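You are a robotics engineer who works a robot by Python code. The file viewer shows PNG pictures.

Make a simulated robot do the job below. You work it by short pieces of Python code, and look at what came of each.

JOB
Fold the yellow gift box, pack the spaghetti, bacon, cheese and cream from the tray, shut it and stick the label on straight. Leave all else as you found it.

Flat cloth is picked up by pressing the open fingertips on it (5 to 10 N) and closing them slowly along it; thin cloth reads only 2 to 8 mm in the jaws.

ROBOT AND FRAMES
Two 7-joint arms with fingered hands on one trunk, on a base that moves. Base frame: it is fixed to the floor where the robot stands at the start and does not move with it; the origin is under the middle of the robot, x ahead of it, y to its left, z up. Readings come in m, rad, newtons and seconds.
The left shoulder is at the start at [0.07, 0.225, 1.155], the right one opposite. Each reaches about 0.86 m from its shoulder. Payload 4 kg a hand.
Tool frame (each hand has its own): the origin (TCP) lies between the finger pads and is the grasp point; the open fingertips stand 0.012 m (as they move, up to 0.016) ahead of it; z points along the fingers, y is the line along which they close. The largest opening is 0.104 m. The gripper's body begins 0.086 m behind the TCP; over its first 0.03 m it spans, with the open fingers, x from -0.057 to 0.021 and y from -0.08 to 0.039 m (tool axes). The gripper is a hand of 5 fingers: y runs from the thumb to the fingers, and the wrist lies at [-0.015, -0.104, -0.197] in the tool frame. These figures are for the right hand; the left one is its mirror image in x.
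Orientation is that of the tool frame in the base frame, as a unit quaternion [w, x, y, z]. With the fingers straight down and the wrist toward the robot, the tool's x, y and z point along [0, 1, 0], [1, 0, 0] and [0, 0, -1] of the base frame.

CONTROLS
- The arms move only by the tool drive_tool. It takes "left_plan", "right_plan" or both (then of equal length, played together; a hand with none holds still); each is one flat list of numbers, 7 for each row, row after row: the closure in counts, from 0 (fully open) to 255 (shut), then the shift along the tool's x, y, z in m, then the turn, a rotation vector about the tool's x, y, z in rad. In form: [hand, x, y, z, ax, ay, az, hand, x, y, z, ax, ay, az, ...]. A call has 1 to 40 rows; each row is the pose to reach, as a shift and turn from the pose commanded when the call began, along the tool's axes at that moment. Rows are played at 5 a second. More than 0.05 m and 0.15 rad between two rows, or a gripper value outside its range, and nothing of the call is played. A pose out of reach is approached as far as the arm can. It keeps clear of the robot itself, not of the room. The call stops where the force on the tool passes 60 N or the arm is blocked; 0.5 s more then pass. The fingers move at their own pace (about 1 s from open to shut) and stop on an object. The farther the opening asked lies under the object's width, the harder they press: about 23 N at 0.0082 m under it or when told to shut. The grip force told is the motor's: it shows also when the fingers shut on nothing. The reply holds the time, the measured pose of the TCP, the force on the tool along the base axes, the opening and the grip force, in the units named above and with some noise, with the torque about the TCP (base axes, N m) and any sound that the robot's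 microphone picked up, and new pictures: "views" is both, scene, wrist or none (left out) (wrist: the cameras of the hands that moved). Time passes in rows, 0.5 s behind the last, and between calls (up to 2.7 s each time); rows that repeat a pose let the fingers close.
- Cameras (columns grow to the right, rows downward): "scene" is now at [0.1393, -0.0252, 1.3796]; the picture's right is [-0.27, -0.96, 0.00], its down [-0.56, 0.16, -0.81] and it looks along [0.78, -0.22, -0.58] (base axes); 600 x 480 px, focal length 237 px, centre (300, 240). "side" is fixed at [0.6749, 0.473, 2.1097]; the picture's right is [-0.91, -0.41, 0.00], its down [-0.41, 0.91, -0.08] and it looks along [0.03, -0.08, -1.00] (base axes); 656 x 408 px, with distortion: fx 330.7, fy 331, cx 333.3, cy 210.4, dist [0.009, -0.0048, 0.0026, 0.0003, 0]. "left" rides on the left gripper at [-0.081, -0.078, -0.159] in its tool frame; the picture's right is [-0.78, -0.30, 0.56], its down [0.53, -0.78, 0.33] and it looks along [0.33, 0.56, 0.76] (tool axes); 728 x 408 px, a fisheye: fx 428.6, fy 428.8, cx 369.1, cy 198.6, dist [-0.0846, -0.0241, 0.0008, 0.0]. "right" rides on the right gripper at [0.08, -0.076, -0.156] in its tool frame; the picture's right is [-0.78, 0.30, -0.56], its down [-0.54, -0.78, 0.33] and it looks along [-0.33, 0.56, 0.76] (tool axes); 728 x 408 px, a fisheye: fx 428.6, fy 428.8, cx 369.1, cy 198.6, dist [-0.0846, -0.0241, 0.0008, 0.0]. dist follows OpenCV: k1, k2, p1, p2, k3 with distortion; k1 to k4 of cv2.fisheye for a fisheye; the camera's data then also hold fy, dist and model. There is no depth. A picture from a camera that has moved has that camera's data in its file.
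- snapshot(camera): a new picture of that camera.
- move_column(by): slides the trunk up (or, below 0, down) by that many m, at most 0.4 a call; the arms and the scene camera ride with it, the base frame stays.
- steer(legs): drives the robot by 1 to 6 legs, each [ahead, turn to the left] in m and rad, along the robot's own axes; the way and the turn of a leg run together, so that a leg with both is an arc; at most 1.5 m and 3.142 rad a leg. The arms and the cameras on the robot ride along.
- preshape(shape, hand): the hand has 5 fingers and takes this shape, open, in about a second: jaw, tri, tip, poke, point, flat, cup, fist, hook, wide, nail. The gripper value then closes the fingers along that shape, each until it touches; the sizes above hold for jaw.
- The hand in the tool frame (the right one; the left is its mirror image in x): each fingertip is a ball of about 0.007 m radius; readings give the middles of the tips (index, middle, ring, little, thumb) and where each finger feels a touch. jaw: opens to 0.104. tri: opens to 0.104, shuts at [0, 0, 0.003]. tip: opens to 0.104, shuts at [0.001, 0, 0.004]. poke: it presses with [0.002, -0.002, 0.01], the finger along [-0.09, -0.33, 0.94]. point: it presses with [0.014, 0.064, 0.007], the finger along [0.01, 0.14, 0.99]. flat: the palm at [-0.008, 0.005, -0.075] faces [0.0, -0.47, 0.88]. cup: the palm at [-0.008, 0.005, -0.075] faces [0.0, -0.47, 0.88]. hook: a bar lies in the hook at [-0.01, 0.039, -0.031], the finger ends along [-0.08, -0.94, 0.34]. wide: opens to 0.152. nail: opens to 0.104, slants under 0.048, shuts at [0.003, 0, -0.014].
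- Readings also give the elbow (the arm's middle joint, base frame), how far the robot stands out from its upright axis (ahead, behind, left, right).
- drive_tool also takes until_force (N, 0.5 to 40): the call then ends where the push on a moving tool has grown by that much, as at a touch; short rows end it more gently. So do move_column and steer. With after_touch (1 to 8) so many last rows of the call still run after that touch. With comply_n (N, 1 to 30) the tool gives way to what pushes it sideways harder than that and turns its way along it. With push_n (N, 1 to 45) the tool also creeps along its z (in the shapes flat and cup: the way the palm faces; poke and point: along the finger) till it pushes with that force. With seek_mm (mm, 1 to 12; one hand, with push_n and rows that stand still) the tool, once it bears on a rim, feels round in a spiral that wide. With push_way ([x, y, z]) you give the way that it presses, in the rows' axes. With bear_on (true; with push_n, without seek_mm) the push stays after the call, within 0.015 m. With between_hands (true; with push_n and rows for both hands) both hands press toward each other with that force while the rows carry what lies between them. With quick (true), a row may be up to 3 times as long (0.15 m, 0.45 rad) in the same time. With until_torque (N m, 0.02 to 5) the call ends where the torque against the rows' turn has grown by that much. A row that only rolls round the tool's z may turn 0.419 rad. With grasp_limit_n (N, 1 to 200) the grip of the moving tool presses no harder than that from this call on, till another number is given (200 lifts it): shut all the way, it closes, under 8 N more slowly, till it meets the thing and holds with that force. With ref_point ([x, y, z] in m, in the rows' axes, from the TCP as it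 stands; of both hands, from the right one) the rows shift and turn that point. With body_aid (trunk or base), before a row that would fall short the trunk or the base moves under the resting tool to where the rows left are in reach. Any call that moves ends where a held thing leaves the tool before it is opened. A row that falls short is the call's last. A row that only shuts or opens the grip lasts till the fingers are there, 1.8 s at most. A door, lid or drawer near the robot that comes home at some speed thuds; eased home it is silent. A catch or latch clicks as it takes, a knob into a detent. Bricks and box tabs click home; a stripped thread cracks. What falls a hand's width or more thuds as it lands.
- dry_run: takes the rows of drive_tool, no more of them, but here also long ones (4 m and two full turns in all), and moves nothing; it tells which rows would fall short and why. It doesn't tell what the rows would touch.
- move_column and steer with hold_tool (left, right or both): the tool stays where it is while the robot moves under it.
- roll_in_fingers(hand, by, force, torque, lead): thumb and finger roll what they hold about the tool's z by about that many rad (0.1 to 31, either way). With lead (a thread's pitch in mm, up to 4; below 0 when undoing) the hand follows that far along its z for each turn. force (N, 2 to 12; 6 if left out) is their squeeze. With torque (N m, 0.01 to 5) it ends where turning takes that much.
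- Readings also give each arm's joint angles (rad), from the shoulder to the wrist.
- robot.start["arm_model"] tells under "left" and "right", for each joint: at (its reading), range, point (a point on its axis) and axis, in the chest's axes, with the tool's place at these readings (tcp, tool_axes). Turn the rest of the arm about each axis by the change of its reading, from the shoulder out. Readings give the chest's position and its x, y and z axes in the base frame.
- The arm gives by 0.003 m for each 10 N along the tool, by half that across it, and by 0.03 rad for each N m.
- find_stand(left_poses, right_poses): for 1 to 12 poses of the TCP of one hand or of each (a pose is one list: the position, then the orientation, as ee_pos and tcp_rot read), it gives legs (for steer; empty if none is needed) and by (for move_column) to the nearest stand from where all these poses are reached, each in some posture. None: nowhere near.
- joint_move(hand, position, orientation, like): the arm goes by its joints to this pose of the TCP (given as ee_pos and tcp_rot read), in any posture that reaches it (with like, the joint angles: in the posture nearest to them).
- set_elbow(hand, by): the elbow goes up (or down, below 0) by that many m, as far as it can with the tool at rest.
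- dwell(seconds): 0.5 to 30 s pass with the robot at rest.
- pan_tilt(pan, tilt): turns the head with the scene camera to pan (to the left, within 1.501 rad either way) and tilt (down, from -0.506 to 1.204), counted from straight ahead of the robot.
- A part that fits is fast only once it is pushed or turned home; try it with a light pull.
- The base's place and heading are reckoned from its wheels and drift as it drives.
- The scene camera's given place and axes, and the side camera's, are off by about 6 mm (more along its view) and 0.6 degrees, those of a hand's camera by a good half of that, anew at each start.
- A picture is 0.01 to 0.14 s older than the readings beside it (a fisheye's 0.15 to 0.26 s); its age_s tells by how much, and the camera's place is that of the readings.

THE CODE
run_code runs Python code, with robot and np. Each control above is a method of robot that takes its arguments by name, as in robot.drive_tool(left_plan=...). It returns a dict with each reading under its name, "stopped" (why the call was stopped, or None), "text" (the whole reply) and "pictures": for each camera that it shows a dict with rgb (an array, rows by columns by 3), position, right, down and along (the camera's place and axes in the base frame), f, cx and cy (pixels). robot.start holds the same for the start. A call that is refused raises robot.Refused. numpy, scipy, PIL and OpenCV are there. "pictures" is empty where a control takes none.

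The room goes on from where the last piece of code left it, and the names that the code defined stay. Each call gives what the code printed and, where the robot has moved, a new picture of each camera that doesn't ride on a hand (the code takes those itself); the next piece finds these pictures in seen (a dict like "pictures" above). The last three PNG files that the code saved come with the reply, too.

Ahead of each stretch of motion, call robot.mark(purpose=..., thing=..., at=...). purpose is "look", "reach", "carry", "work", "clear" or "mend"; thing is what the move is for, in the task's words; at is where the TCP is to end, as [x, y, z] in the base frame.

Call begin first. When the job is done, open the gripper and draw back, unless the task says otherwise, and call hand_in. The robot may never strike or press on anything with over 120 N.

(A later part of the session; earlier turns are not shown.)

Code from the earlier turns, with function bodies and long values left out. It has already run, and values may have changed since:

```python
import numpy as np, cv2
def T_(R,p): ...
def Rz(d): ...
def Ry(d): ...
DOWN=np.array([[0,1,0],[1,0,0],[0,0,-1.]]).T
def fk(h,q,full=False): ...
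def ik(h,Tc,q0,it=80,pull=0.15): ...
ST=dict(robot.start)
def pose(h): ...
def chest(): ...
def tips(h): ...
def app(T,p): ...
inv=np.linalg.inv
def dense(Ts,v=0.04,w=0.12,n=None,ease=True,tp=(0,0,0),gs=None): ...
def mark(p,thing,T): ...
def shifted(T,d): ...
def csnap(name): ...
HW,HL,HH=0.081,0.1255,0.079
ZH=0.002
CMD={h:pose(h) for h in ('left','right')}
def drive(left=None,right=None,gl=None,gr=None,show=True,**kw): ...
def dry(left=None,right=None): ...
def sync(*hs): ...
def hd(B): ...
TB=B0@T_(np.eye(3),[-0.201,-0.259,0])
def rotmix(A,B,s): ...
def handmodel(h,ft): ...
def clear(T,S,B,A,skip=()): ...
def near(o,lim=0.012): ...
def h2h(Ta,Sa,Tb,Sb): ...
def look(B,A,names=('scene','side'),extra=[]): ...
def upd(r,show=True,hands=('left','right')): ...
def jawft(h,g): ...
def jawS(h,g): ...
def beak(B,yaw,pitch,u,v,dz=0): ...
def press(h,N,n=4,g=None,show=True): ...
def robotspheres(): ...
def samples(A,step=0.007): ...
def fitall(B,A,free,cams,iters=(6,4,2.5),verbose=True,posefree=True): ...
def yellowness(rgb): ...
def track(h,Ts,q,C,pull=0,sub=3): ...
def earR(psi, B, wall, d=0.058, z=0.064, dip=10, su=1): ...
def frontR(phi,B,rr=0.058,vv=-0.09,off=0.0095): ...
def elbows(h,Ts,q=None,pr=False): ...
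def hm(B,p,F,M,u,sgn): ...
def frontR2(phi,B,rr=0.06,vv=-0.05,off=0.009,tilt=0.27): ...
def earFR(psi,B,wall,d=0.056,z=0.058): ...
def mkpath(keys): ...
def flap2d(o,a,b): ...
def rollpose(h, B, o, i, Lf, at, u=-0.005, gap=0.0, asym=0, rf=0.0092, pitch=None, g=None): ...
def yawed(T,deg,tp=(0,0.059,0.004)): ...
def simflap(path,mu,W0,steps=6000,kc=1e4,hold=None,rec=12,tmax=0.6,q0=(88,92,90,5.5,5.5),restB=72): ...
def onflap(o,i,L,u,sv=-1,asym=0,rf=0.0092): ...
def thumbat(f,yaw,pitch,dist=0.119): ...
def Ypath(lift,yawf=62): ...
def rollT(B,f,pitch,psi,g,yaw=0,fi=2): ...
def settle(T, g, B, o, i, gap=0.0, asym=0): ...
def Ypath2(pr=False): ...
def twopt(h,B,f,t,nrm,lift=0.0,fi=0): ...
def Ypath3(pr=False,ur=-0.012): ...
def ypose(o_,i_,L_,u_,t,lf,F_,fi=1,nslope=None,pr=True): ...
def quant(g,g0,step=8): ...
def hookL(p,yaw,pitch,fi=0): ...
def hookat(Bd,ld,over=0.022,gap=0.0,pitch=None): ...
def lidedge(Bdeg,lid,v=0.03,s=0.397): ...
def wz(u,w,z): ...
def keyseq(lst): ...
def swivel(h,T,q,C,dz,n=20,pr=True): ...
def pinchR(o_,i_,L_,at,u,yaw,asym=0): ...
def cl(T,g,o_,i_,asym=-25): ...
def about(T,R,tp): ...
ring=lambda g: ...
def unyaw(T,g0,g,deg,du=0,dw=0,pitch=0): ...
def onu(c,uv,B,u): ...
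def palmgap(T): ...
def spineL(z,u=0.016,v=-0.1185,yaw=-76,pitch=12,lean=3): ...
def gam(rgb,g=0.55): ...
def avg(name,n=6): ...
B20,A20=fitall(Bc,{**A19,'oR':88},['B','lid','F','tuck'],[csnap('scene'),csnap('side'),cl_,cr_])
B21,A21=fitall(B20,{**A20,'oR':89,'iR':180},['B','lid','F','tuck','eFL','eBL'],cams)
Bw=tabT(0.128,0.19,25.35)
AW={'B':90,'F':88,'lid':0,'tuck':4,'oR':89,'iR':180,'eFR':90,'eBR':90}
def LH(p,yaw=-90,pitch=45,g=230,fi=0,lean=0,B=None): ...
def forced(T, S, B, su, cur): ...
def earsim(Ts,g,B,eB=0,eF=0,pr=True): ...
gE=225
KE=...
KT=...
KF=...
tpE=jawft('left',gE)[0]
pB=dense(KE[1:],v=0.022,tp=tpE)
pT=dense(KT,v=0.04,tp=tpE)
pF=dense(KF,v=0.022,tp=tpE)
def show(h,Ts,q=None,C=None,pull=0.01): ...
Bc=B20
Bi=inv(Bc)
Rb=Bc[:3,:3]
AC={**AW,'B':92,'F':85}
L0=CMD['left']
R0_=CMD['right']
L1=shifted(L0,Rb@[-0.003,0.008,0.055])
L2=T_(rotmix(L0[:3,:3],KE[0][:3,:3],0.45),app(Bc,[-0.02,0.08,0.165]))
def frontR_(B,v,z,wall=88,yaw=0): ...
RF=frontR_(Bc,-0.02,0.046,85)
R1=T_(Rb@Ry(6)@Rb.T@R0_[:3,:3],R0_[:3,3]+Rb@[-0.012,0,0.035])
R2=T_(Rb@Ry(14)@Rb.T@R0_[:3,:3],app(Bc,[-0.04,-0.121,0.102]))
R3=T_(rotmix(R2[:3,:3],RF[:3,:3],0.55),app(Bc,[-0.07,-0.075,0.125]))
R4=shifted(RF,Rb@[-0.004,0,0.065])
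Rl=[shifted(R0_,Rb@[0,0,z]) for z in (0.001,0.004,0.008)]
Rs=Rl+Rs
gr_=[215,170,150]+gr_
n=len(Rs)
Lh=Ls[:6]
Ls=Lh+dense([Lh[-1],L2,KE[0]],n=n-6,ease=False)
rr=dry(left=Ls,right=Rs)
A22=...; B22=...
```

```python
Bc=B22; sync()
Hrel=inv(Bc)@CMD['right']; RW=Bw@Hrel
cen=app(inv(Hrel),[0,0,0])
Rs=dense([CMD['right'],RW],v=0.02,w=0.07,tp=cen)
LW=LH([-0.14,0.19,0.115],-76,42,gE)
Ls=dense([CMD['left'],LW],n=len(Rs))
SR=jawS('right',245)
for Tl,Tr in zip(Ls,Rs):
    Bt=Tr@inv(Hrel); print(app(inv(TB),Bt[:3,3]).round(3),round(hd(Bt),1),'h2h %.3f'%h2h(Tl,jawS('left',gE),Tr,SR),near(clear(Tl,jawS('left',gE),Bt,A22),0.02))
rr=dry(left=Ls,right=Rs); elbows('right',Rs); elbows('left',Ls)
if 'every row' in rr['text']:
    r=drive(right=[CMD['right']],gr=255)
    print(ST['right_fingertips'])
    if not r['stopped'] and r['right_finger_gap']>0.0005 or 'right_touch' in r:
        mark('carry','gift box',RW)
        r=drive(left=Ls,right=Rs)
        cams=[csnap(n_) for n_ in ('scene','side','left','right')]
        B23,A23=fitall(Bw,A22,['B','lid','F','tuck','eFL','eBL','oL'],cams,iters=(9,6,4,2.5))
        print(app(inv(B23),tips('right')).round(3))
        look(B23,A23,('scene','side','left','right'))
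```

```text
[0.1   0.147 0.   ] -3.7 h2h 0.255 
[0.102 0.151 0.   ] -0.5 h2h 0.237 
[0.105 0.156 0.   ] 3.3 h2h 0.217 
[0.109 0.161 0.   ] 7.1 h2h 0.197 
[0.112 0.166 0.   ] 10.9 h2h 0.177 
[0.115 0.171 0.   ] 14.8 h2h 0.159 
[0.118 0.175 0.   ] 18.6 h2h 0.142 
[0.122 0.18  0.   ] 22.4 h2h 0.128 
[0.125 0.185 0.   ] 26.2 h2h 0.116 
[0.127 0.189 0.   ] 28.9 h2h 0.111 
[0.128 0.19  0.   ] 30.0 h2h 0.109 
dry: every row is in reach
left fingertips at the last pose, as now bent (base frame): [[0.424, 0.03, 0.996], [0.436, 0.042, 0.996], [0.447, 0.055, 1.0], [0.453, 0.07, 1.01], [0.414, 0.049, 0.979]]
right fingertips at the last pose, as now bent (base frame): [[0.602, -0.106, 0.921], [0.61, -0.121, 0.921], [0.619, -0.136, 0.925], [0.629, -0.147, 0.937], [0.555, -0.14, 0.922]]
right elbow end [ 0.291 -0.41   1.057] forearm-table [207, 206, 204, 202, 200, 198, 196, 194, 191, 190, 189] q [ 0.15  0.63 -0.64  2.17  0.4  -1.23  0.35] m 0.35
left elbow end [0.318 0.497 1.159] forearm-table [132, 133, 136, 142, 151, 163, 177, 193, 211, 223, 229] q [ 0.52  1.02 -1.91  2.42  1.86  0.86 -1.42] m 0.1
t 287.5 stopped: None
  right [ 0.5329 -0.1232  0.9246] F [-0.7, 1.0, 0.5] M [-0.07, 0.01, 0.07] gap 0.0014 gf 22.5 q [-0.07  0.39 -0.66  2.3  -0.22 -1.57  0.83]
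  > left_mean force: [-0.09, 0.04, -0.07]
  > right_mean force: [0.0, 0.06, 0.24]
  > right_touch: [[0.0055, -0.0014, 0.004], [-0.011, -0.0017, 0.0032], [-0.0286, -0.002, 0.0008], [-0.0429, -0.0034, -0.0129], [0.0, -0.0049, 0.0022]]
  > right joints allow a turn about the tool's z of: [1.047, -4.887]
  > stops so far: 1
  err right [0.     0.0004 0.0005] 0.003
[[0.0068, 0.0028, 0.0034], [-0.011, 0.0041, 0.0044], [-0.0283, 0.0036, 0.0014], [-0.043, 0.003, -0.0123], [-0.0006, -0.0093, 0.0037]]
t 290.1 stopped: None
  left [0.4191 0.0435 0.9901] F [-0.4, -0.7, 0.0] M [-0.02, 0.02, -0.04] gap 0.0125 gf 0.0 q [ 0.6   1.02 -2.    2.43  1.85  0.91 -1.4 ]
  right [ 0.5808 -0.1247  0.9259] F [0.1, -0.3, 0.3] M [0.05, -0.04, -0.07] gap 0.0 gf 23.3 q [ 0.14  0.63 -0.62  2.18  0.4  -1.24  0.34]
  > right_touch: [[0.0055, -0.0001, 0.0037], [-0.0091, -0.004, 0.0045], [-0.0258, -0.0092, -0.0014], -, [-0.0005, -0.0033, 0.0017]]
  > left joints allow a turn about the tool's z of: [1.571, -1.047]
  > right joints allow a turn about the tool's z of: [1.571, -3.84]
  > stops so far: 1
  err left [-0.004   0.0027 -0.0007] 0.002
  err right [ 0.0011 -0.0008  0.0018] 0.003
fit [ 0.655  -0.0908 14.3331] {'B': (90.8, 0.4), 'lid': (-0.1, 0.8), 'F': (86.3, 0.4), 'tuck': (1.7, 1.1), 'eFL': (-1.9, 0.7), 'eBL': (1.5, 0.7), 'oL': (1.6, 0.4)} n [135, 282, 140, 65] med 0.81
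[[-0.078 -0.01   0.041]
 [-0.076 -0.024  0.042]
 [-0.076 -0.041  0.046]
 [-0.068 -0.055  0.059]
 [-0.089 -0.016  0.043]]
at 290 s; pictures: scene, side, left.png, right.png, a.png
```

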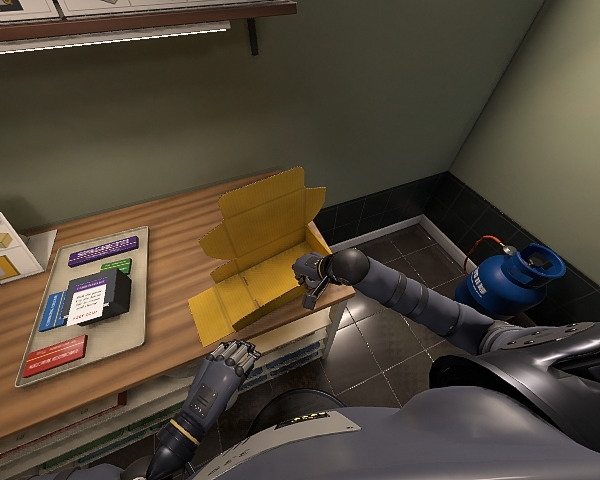

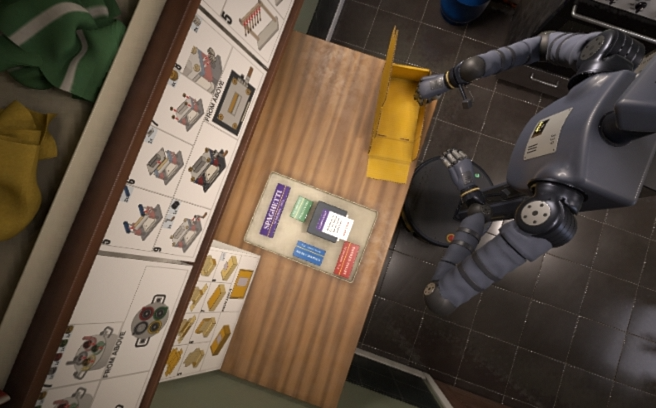

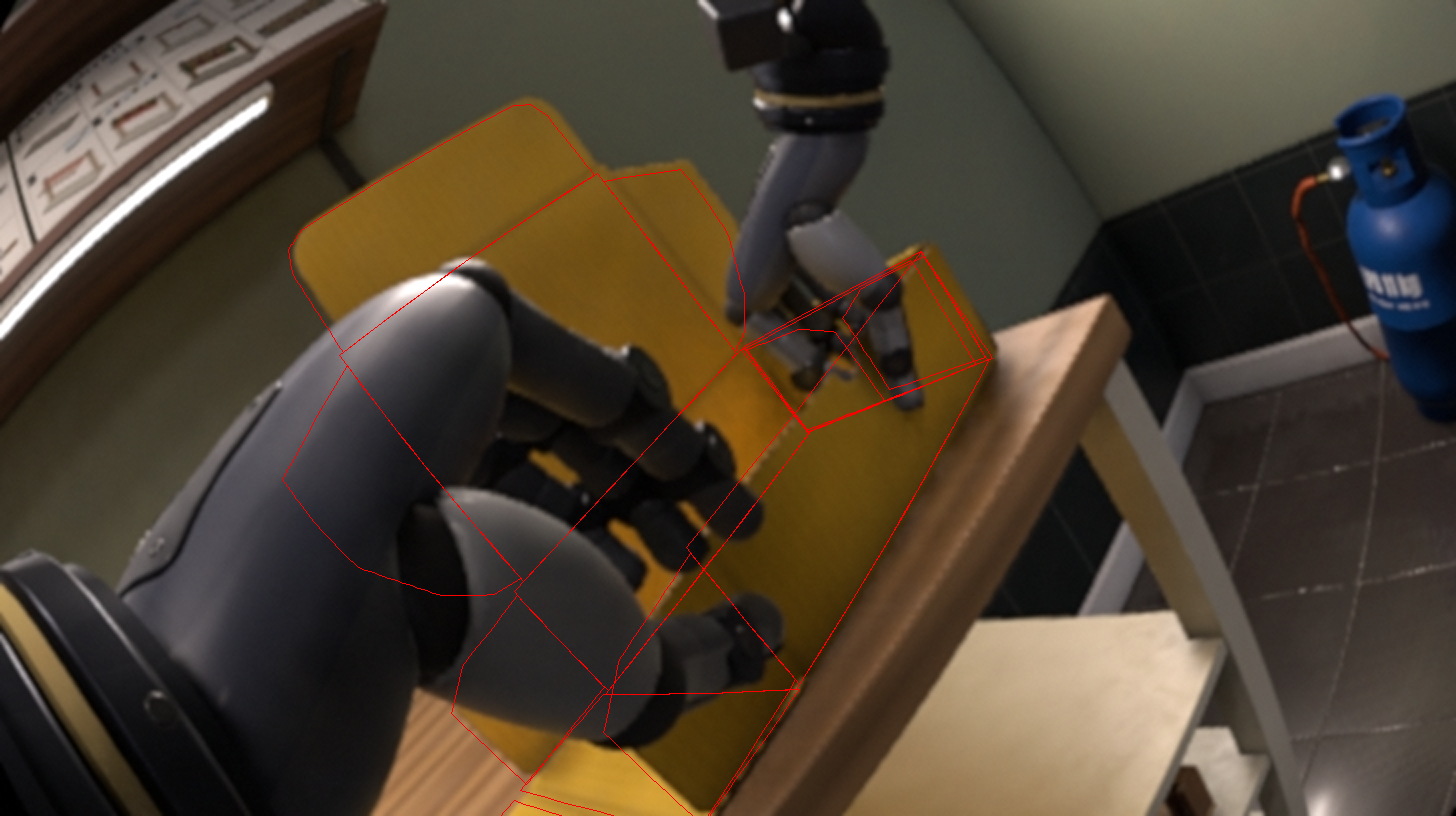

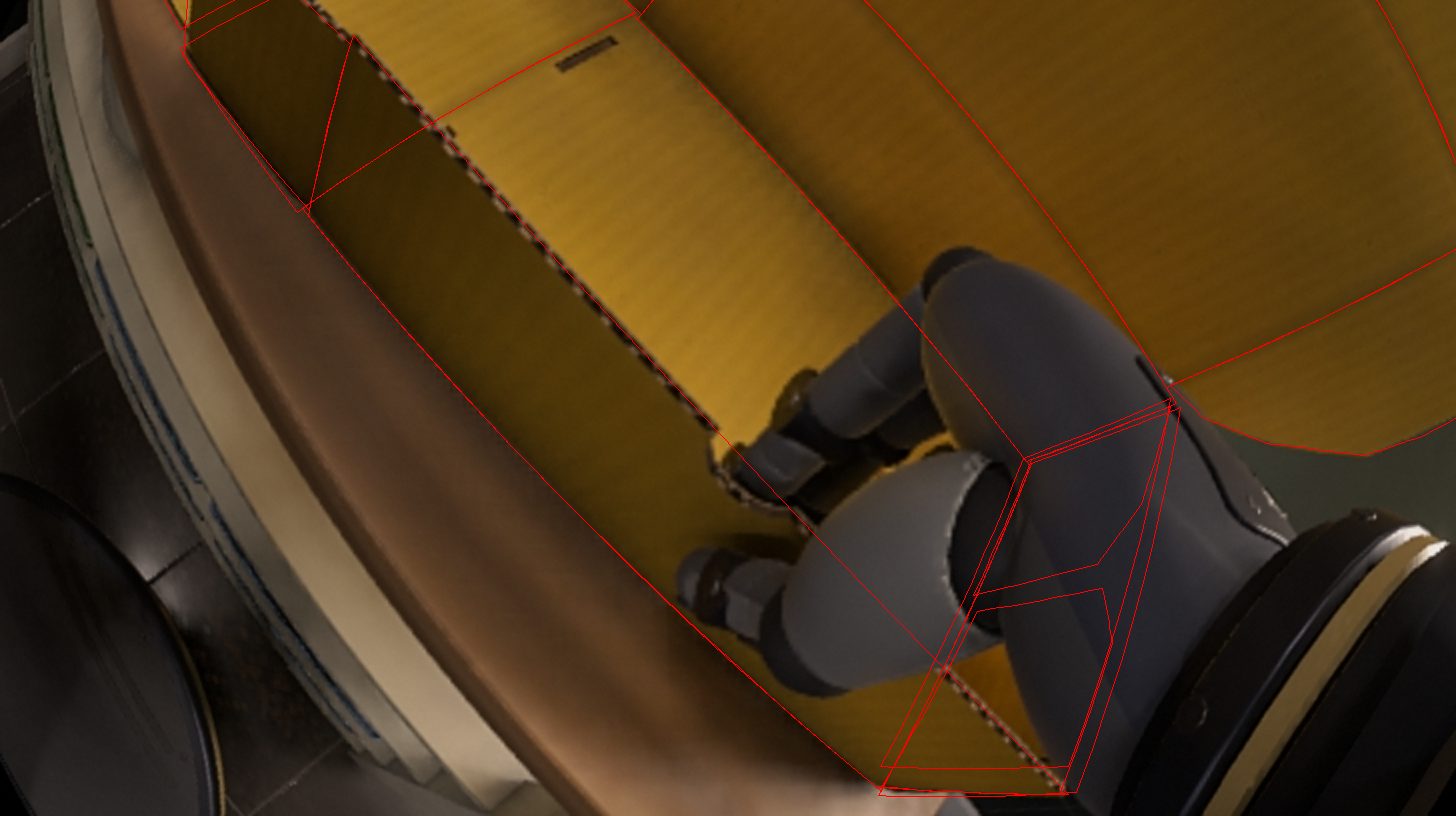

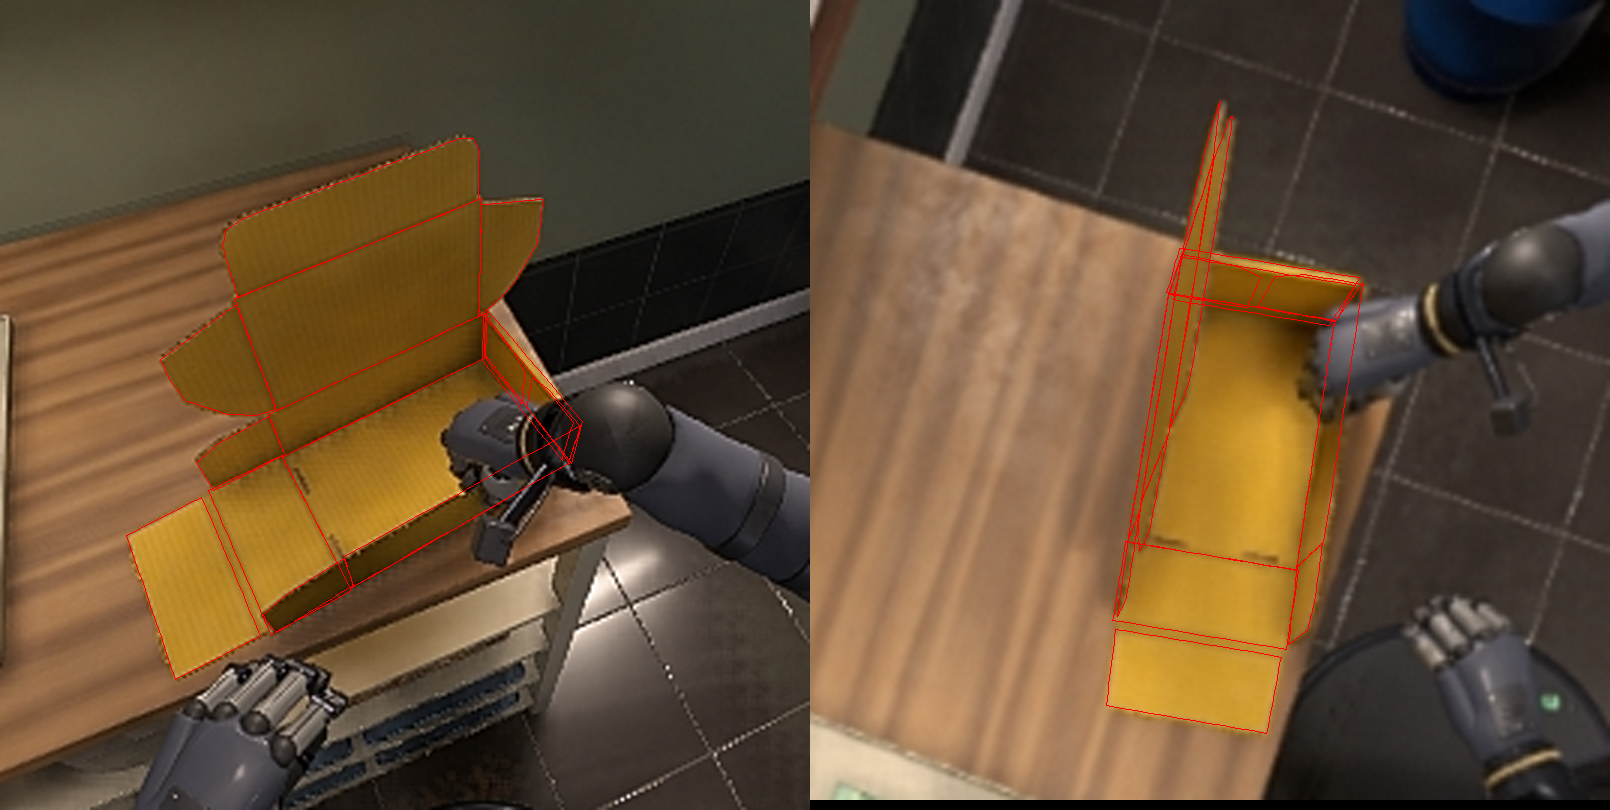

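```python
Bc=B23; sync('right')
Hrel=inv(Bc)@CMD['right']; RW=shifted(Bw@Hrel,[0,0,-0.0025])
cen=app(inv(Hrel),[0,0,0])
Rs=dense([CMD['right'],RW],v=0.015,w=0.055,tp=cen); print(len(Rs),RW[:3,3])
rr=dry(right=Rs)
if 'every row' in rr['text']:
    mark('carry','gift box',RW)
    r=drive(right=Rs)
    cams=[csnap(n_) for n_ in ('scene','side','left','right')]
    B24,A24=fitall(Bw,A23,['B','lid','F','tuck','eFL','eBL','oL'],cams,iters=(9,6,4,2.5))
    print(app(inv(B24),tips('right')).round(3)); print(app(inv(TB)@B24,[[-0.081,0.1255,0],[-0.076,0.286,0],[0,0.286,0],[-0.081,-0.1255,0]]).round(3))
    look(B24,A24,('scene','side','left'))
```

```text
7 [ 0.582  -0.1202  0.9234]
dry: every row is in reach
right fingertips at the last pose, as now bent (base frame): [[0.582, -0.115, 0.919], [0.59, -0.126, 0.92], [0.599, -0.142, 0.924], [0.613, -0.15, 0.935], [0.575, -0.127, 0.921]]
t 291.9 stopped: None
  right [ 0.5808 -0.1194  0.9244] F [0.3, -1.0, 2.2] M [0.04, -0.04, -0.16] gap 0.0 gf 23.2 q [ 0.23  0.7  -0.67  2.12  0.65 -1.13  0.08]
  > right_touch: [[0.0081, 0.0023, 0.005], [-0.0084, -0.0049, 0.0041], -, -, [-0.0003, -0.0047, 0.0018]]
  > right joints allow a turn about the tool's z of: [1.92, -3.665]
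  > stops so far: 1
  err right [-0.0012  0.0008  0.001 ] 0.005
fit [ 0.6492 -0.0745 21.9784] {'B': (91.2, 0.5), 'lid': (-1.3, 0.9), 'F': (85.5, 0.4), 'tuck': (3.1, 1.0), 'eFL': (-0.7, 0.5), 'eBL': (0.4, 0.9), 'oL': (1.2, 0.5)} n [97, 230, 152, 51] med 0.78
[[-0.077 -0.008  0.039]
 [-0.075 -0.026  0.04 ]
 [-0.073 -0.043  0.046]
 [-0.063 -0.055  0.057]
 [-0.09  -0.018  0.042]]
[[ 0.018  0.278  0.   ]
 [-0.025  0.433  0.   ]
 [ 0.047  0.456  0.   ]
 [ 0.092  0.039  0.   ]]
at 292 s; pictures: scene, side, left.png, a.png
```

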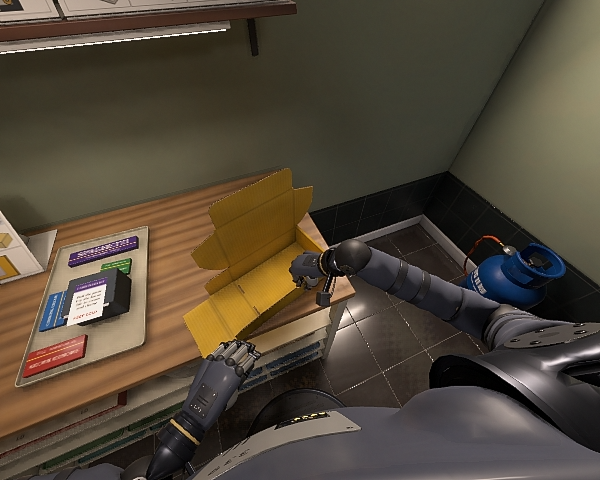

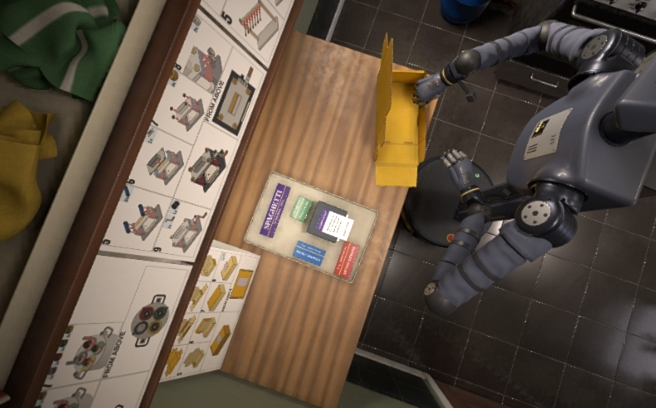

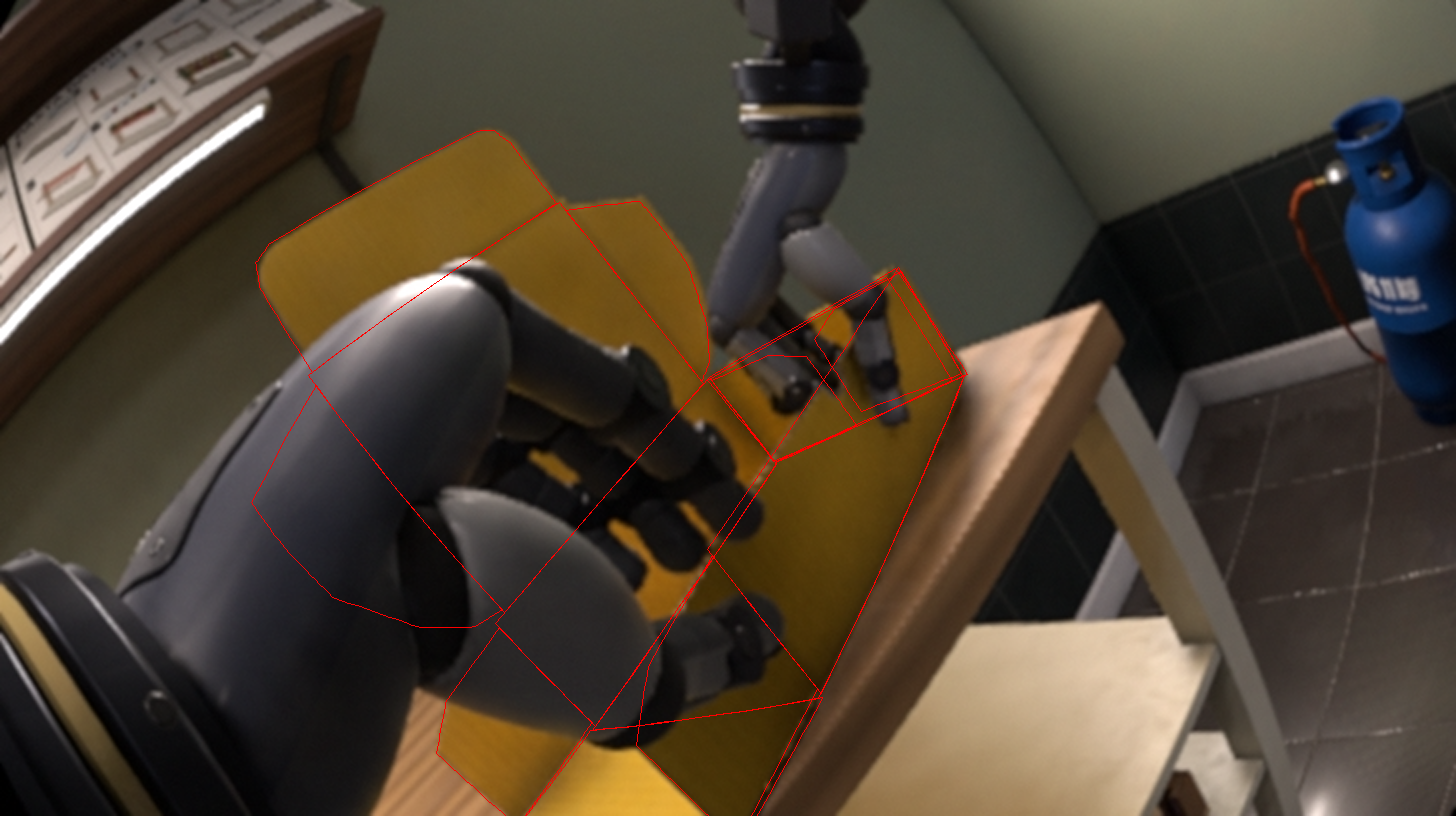

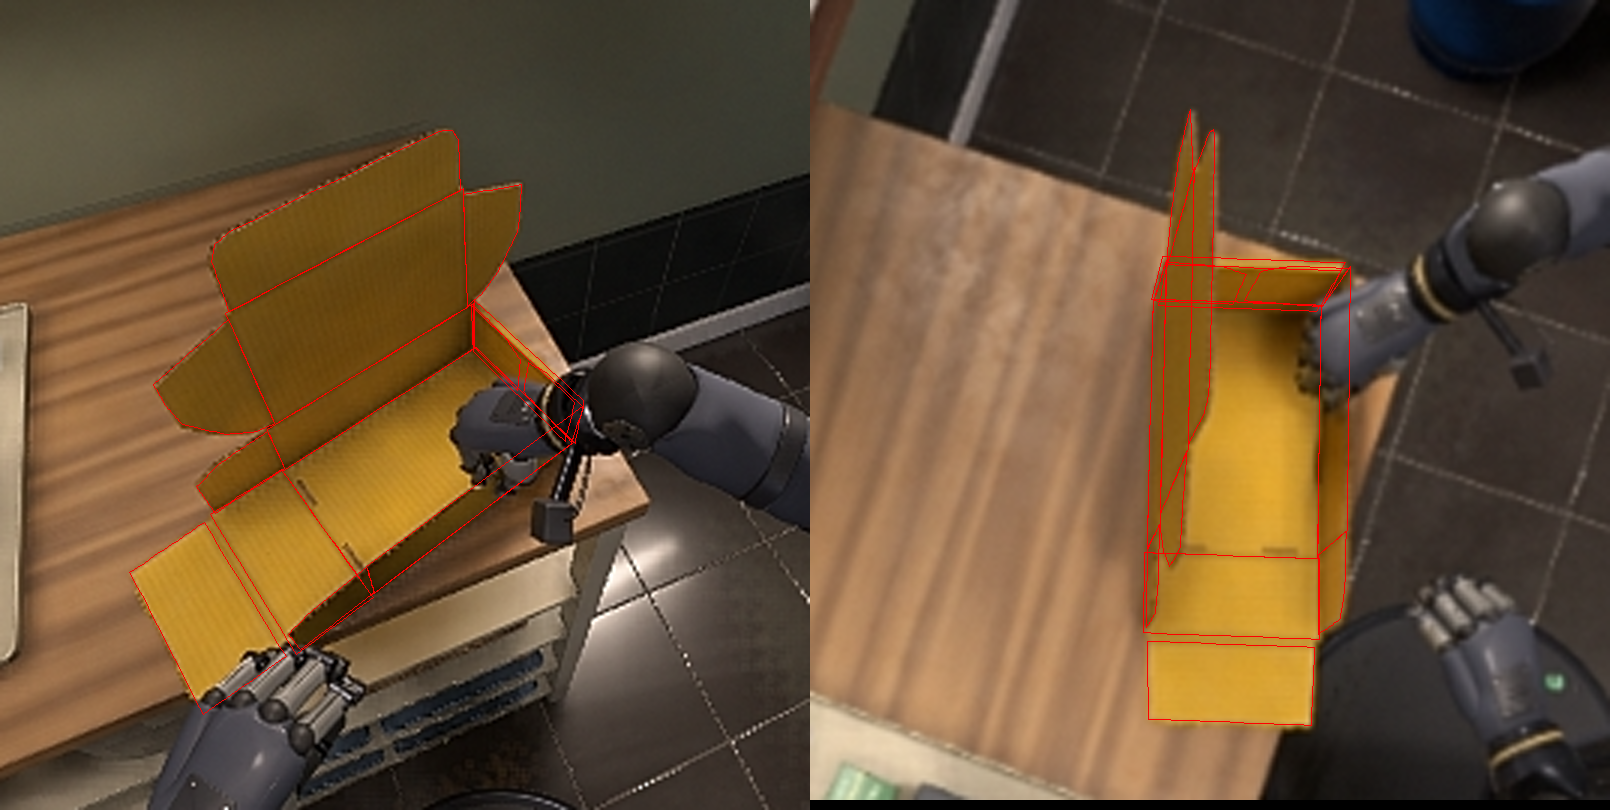

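```python
mark('work','front wall of the gift box',CMD['right'])
r=press('right',12,n=3)
cams=[csnap(n_) for n_ in ('scene','side','left','right')]
B25,A25=fitall(B24,A24,['B','lid','F','tuck','eFL','eBL','oL'],cams); Bw=Bc=B25; Bi=inv(Bc); Rb=Bc[:3,:3]; AW={**AW,'B':92,'F':86,'lid':-2}
print(app(Bi,tips('left')).round(3)); print(app(Bi,tips('right')).round(3))
sync('left')
KF=[CMD['left'],LH([-0.150,0.178,0.075],-73,42,gE),LH([-0.138,0.172,0.052],-75,42,gE),LH([-0.10,0.174,0.05],-75,44,gE),LH([-0.064,0.166,0.05],-78,46,gE),LH([-0.038,0.145,0.05],-82,48,gE),LH([-0.029,0.118,0.05],-86,48,gE),LH([-0.033,0.092,0.05],-88,48,gE)]
pF=dense(KF,v=0.024,tp=tpE); print(len(pF))
earsim([CMD['left']]+pF,gE,Bc)
TRh=pose('right'); SRh=handmodel('right',ST['right_fingertips'])
print([round(h2h(T,jawS('left',gE),TRh,SRh),3) for T in pF])
rr=dry(left=pF); elbows('left',pF)
```

```text
t 292.6 stopped: None
  right [ 0.5809 -0.1194  0.9242] F [-1.9, -1.5, 13.0] M [0.0, -0.01, -0.16] gap 0.0 gf 22.9 q [ 0.23  0.7  -0.67  2.12  0.65 -1.12  0.08]
  > left_mean force: [0.14, 0.38, 0.07]
  > right_mean force: [-1.12, -1.14, 8.34]
  > right_still pressing with: 12
  > right_touch: [[0.0059, 0.0016, 0.0052], [-0.0087, -0.0059, 0.0044], -, -, [0.0002, -0.0052, 0.0023]]
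  > right joints allow a turn about the tool's z of: [1.92, -3.665]
  > stops so far: 1
fit [ 0.6499 -0.0735 22.3709] {'B': (93.2, 0.6), 'lid': (-4.6, 0.9), 'F': (85.5, 0.4), 'tuck': (5.8, 0.9), 'eFL': (-0.6, 0.5), 'eBL': (-1.2, 1.0), 'oL': (1.2, 0.4)} n [101, 224, 151, 56] med 0.48
[[-0.171  0.181  0.115]
 [-0.156  0.188  0.115]
 [-0.14   0.195  0.119]
 [-0.13   0.206  0.129]
 [-0.174  0.203  0.098]]
[[-0.079 -0.01   0.04 ]
 [-0.076 -0.026  0.04 ]
 [-0.075 -0.043  0.046]
 [-0.064 -0.055  0.057]
 [-0.091 -0.018  0.042]]
12
0 [-0.166  0.18   0.105] eB 0(-1,0.000) eF 0(-1,0.000) 
1 [-0.157  0.18   0.088] eB 0(-1,0.000) eF 0(-1,0.000) 
2 [-0.147  0.176  0.067] eB 0(-1,0.000) eF 0(-1,0.000) 
3 [-0.135  0.171  0.052] eB 0(-1,0.000) eF 0(-1,0.000) 
4 [-0.111  0.174  0.05 ] eB 0(-1,0.000) eF 17(27,0.074) 
5 [-0.088  0.172  0.05 ] eB 0(-1,0.000) eF 33(27,0.080) 
6 [-0.066  0.167  0.05 ] eB 0(-1,0.000) eF 48(18,0.071) 
7 [-0.047  0.154  0.05 ] eB 0(-1,0.000) eF 66(18,0.077) 
8 [-0.033  0.137  0.05 ] eB 0(-1,0.000) eF 83(9,0.067) 
9 [-0.029  0.115  0.05 ] eB 0(-1,0.000) eF 108(0,0.053) 
10 [-0.031  0.099  0.05 ] eB 0(-1,0.000) eF 124(0,0.055) 
11 [-0.033  0.092  0.05 ] eB 0(-1,0.000) eF 131(0,0.057) 
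rest 0 73.1302401262001
[np.float64(0.139), np.float64(0.146), np.float64(0.156), np.float64(0.163), np.float64(0.162), np.float64(0.158), np.float64(0.15), np.float64(0.138), np.float64(0.122), np.float64(0.101), np.float64(0.086), np.float64(0.079)]
dry: every row is in reach
left fingertips at the last pose, as now bent (base frame): [[0.585, 0.002, 0.932], [0.601, 0.009, 0.932], [0.615, 0.018, 0.936], [0.625, 0.031, 0.945], [0.583, 0.022, 0.913]]
left elbow end [0.43  0.444 1.175] forearm-table [219, 196, 169, 146, 126, 104, 82, 62, 51, 50, 50, 50] q [ 0.96  0.77 -1.96  1.74  1.15  0.57 -0.23] m 0.61
at 293 s; pictures: scene, side
```

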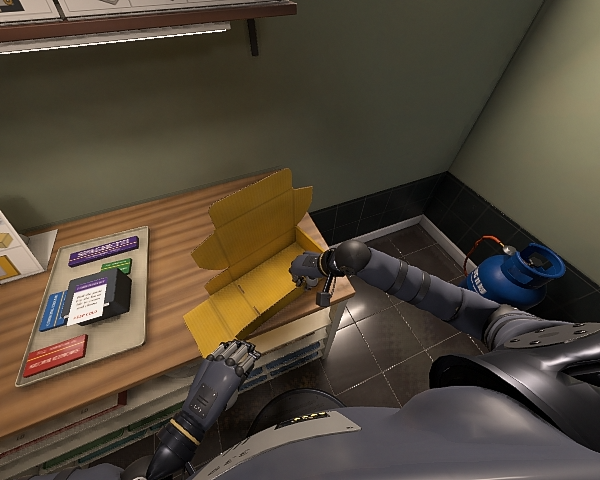

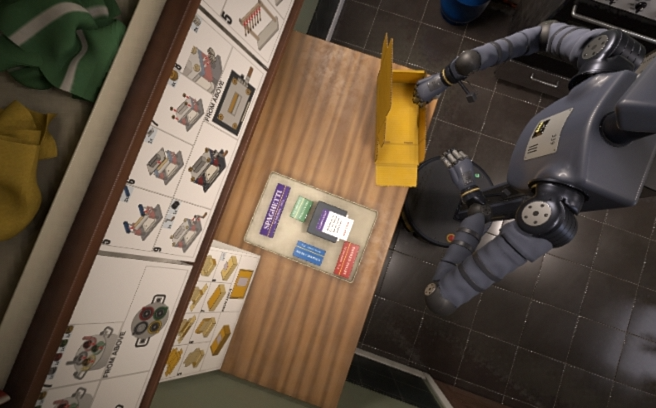

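```python
mark('work','front left ear of the gift box',pF[-1])
r=drive(left=pF,gl=gE)
print(Rb.T@np.array(r['left_ft_force']))
cams=[csnap(n_) for n_ in ('scene','side','left','right')]
B26,A26=fitall(Bc,{**A25,'eFL':128},['B','lid','F','tuck','eBL','oL'],cams)
print(app(inv(B26),tips('left')).round(3))
look(B26,A26,('left','right'))
```

```text
t 295.3 stopped: None
  left [0.5872 0.0152 0.9258] F [0.0, 1.2, -0.5] M [0.01, 0.01, -0.03] gap 0.013 gf 0.0 q [ 1.01  0.76 -2.02  1.74  1.21  0.61 -0.27]
  > left_touch: [[-0.0097, 0.0191, 0.0063], -, -, -, -]
  > right_still pressing with: 12
  > right_touch: [[0.0071, 0.0015, 0.0032], [-0.0081, -0.0047, 0.0026], -, -, [-0.0009, -0.005, 0.0013]]
  > left joints allow a turn about the tool's z of: [4.189, -1.745]
  > stops so far: 1
  err left [0.0027 0.002  0.0013] 0.008
[ 0.4567  1.1097 -0.5   ]
fit [ 0.6499 -0.0737 22.2728] {'B': (92.3, 0.5), 'lid': (-2.5, 0.8), 'F': (87.4, 0.5), 'tuck': (2.5, 0.7), 'eBL': (-0.2, 0.8), 'oL': (5.2, 0.7)} n [88, 201, 143, 47] med 0.47
[[-0.03   0.095  0.053]
 [-0.013  0.095  0.053]
 [ 0.004  0.097  0.056]
 [ 0.018  0.107  0.066]
 [-0.025  0.114  0.033]]
at 295 s; pictures: scene, side, left.png, right.png
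```

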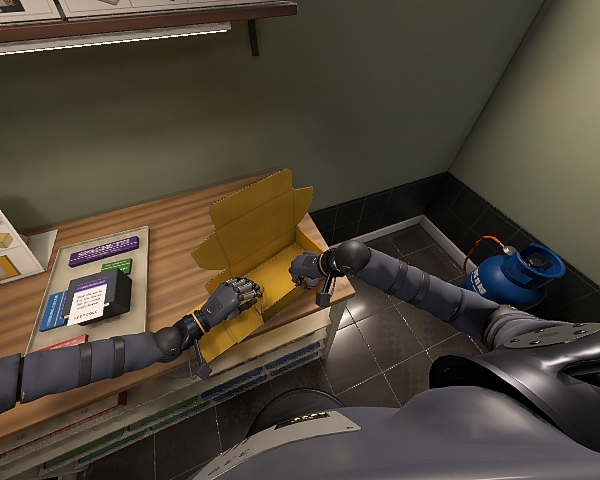

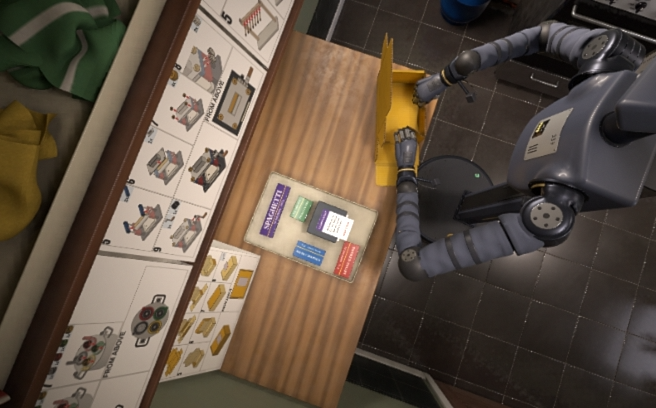

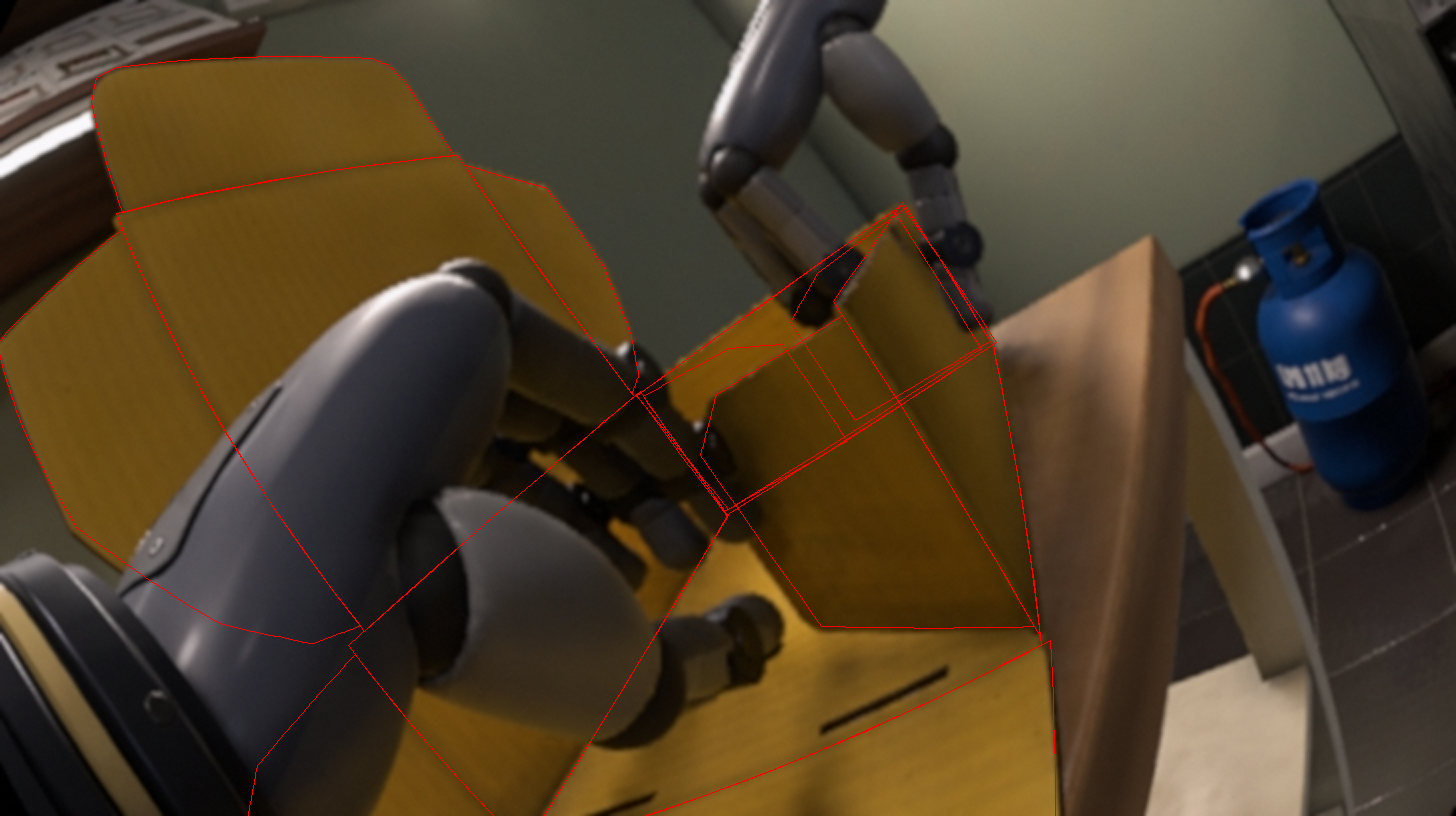

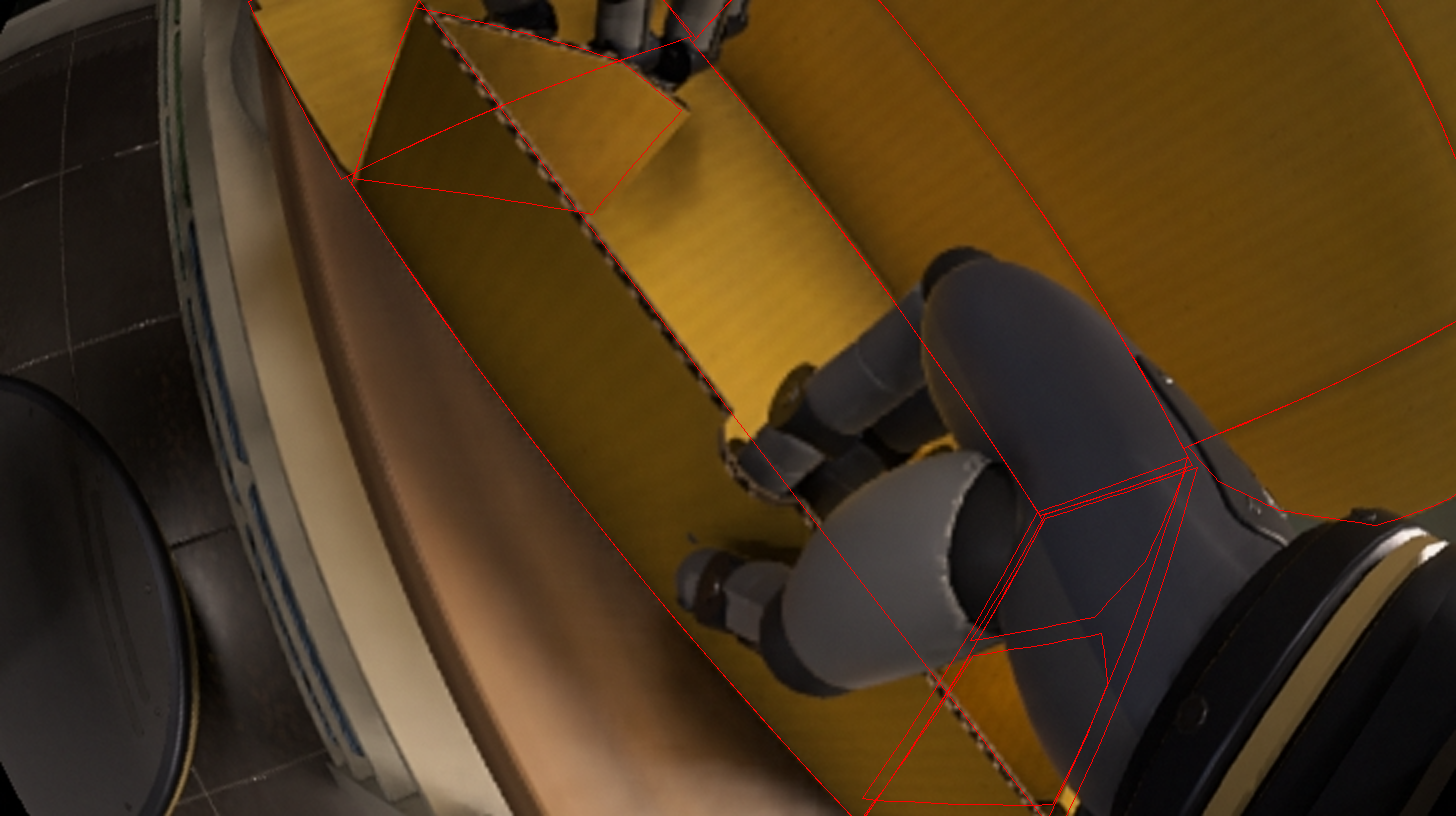

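```python
Bw=Bc=B26; Bi=inv(Bc); Rb=Bc[:3,:3]; AW={**AW,'B':92.3,'F':86.5,'lid':-2.5}
S=jawS('left',gE)
for yaw,lean in ((-78,0),(-78,10),(-68,6)):
    T=LH([0.0745,0.088,0.062],yaw,45,gE,fi=3,lean=lean)
    print(yaw,lean,app(Bi@T,jawft('left',gE)).round(3).tolist(),near(clear(T,S,Bc,{**AW,'B':87,'eFL':68}),0.012),'h2h %.3f'%h2h(T,S,TRh,SRh))
TBw=LH([0.0762,0.088,0.062],-74,45,gE,fi=3,lean=7)
KW=[CMD['left'],LH([0.055,0.093,0.064],-78,46,gE,fi=3,lean=4),TBw]
pW=dense(KW,v=0.016,tp=tpE)
for T in pW: print(app(Bi@T,jawft('left',gE)[[0,3]]).round(3).tolist(),near(clear(T,S,Bc,{**AW,'eFL':68}),0.012))
KR=[TBw,LH([0.018,0.13,0.052],-84,46,gE,lean=3),LH([0.016,0.18,0.052],-90,46,gE),LH([0.04,0.218,0.05],-90,46,gE),LH([0.085,0.218,0.048],-90,47,gE),LH([0.104,0.20,0.047],-90,48,gE),LH([0.097,0.184,0.048],-90,48,gE)]
KB=[KR[-1],LH([0.062,0.181,0.050],-90,48,gE),LH([0.027,0.160,0.050],-88,48,gE),LH([0.007,0.125,0.050],-85,48,gE),LH([0.006,0.088,0.050],-80,48,gE)]
pR=dense(KR,v=0.035,tp=tpE); pB=dense(KB,v=0.024,tp=tpE)
AW2={**AW,'B':87.5}
for T in pR: print('R',app(Bi@T,jawft('left',gE)[[0,3]]).round(3).tolist(),near(clear(T,S,Bc,{**AW2,'eFL':68}),0.012))
earsim([KB[0]]+pB,gE,Bc,eF=68)
```

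```text
-78 0 [[0.03, 0.068, 0.048], [0.046, 0.072, 0.048], [0.062, 0.077, 0.052], [0.075, 0.088, 0.062], [0.031, 0.089, 0.03]] B:1(27) lid:2(29) dL:6(32) eFL:8(43) h2h 0.091
-78 10 [[0.034, 0.063, 0.043], [0.05, 0.069, 0.045], [0.064, 0.076, 0.05], [0.074, 0.088, 0.062], [0.036, 0.085, 0.025]] eFL:-6(44) B:1(27) lid:5(29) h2h 0.086
-68 6 [[0.037, 0.058, 0.045], [0.052, 0.066, 0.046], [0.065, 0.074, 0.051], [0.075, 0.088, 0.062], [0.035, 0.079, 0.027]] eFL:-8(44) B:1(27) lid:5(29) h2h 0.086
[[-0.027, 0.089, 0.05], [0.02, 0.103, 0.063]] eFL:-10(40)
[[-0.016, 0.083, 0.05], [0.03, 0.1, 0.064]] eFL:-9(41)
[[-0.003, 0.077, 0.049], [0.041, 0.096, 0.064]] eFL:-10(41)
[[0.01, 0.072, 0.048], [0.053, 0.093, 0.064]] eFL:-11(42)
[[0.023, 0.067, 0.047], [0.065, 0.091, 0.064]] eFL:-9(43) B:5(27) lid:7(29) dL:11(31)
[[0.032, 0.063, 0.045], [0.073, 0.089, 0.063]] eFL:-6(44) B:-3(27) lid:-1(29) dL:5(32)
[[0.036, 0.062, 0.044], [0.076, 0.088, 0.062]] B:-6(27) eFL:-5(44) lid:-4(29) dL:3(32)
R [[0.031, 0.075, 0.047], [0.073, 0.099, 0.064]] eFL:-0(43) B:2(27) lid:6(29) dL:8(29)
R [[0.024, 0.1, 0.05], [0.067, 0.121, 0.066]] B:8(27) eBL:8(27) dL:11(29)
R [[0.018, 0.13, 0.052], [0.064, 0.147, 0.067]] eBL:11(27)
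R [[0.013, 0.161, 0.052], [0.061, 0.174, 0.066]] 
R [[0.021, 0.19, 0.052], [0.069, 0.201, 0.065]] eBL:6(27)
R [[0.038, 0.216, 0.05], [0.086, 0.227, 0.063]] 
R [[0.066, 0.222, 0.049], [0.114, 0.232, 0.062]] 
R [[0.098, 0.21, 0.047], [0.146, 0.22, 0.06]] eBL:10(0)
R [[0.101, 0.194, 0.047], [0.15, 0.205, 0.06]] eBL:8(2)
R [[0.097, 0.184, 0.048], [0.145, 0.195, 0.061]] eBL:3(2)
0 [0.087 0.185 0.049] eB 3(1,0.065) eF 68(-1,0.000) 
1 [0.069 0.183 0.05 ] eB 19(1,0.065) eF 68(-1,0.000) 
2 [0.05  0.176 0.05 ] eB 38(0,0.062) eF 68(-1,0.000) 
3 [0.031 0.165 0.05 ] eB 57(0,0.065) eF 68(-1,0.000) 
4 [0.019 0.149 0.05 ] eB 75(0,0.067) eF 68(-1,0.000) 
5 [0.009 0.13  0.05 ] eB 91(0,0.072) eF 68(-1,0.000) 
6 [0.004 0.11  0.05 ] eB 109(18,0.045) eF 68(-1,0.000) 
7 [0.005 0.095 0.05 ] eB 125(18,0.048) eF 86(38,0.084) 
8 [0.006 0.088 0.05 ] eB 133(27,0.033) eF 91(38,0.084) 
rest 74.69719740877932 68
at 295 s; pictures: none, as the robot has not moved
```

```python
mark('work','back wall of the gift box',pW[-1])
r=drive(left=pW,gl=gE)
print(Rb.T@np.array(r['left_ft_force']))
cams=[csnap(n_) for n_ in ('scene','side','left','right')]
B27,A27=fitall(Bc,{**A26,'eFL':90,'B':88,'oL':0},['B','lid','F','tuck','eBL','eFL'],cams)
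print(app(inv(B27),tips('left')).round(3))
look(B27,A27,('left','right'))
```

```text
t 298.0 stopped: None
  left [0.6582 0.0134 0.9209] F [-1.4, -0.4, 0.0] M [0.01, -0.04, 0.02] gap 0.0129 gf 0.1 q [ 0.85  0.7  -1.77  1.73  1.81  0.57 -0.91]
  > left_touch: [-, -, -, [0.0485, 0.0209, -0.011], -]
  > right_still pressing with: 12
  > right_touch: [[0.0062, 0.002, 0.004], [-0.0085, -0.0047, 0.0029], -, -, [-0.0013, -0.0049, 0.0016]]
  > left joints allow a turn about the tool's z of: [4.712, -2.618]
  > stops so far: 1
  err left [0.0026 0.0022 0.0008] 0.003
[-1.4472  0.1605  0.    ]
fit [ 0.6499 -0.0745 22.215 ] {'B': (87.3, 0.5), 'lid': (-3.4, 0.8), 'F': (87.7, 0.4), 'tuck': (4.4, 0.6), 'eBL': (1.8, 1.2), 'eFL': (90.0, 12.0)} n [102, 164, 130, 55] med 0.83
[[0.04  0.064 0.046]
 [0.055 0.071 0.048]
 [0.07  0.078 0.053]
 [0.081 0.091 0.064]
 [0.038 0.086 0.029]]
at 298 s; pictures: scene, side, left.png, right.png
```

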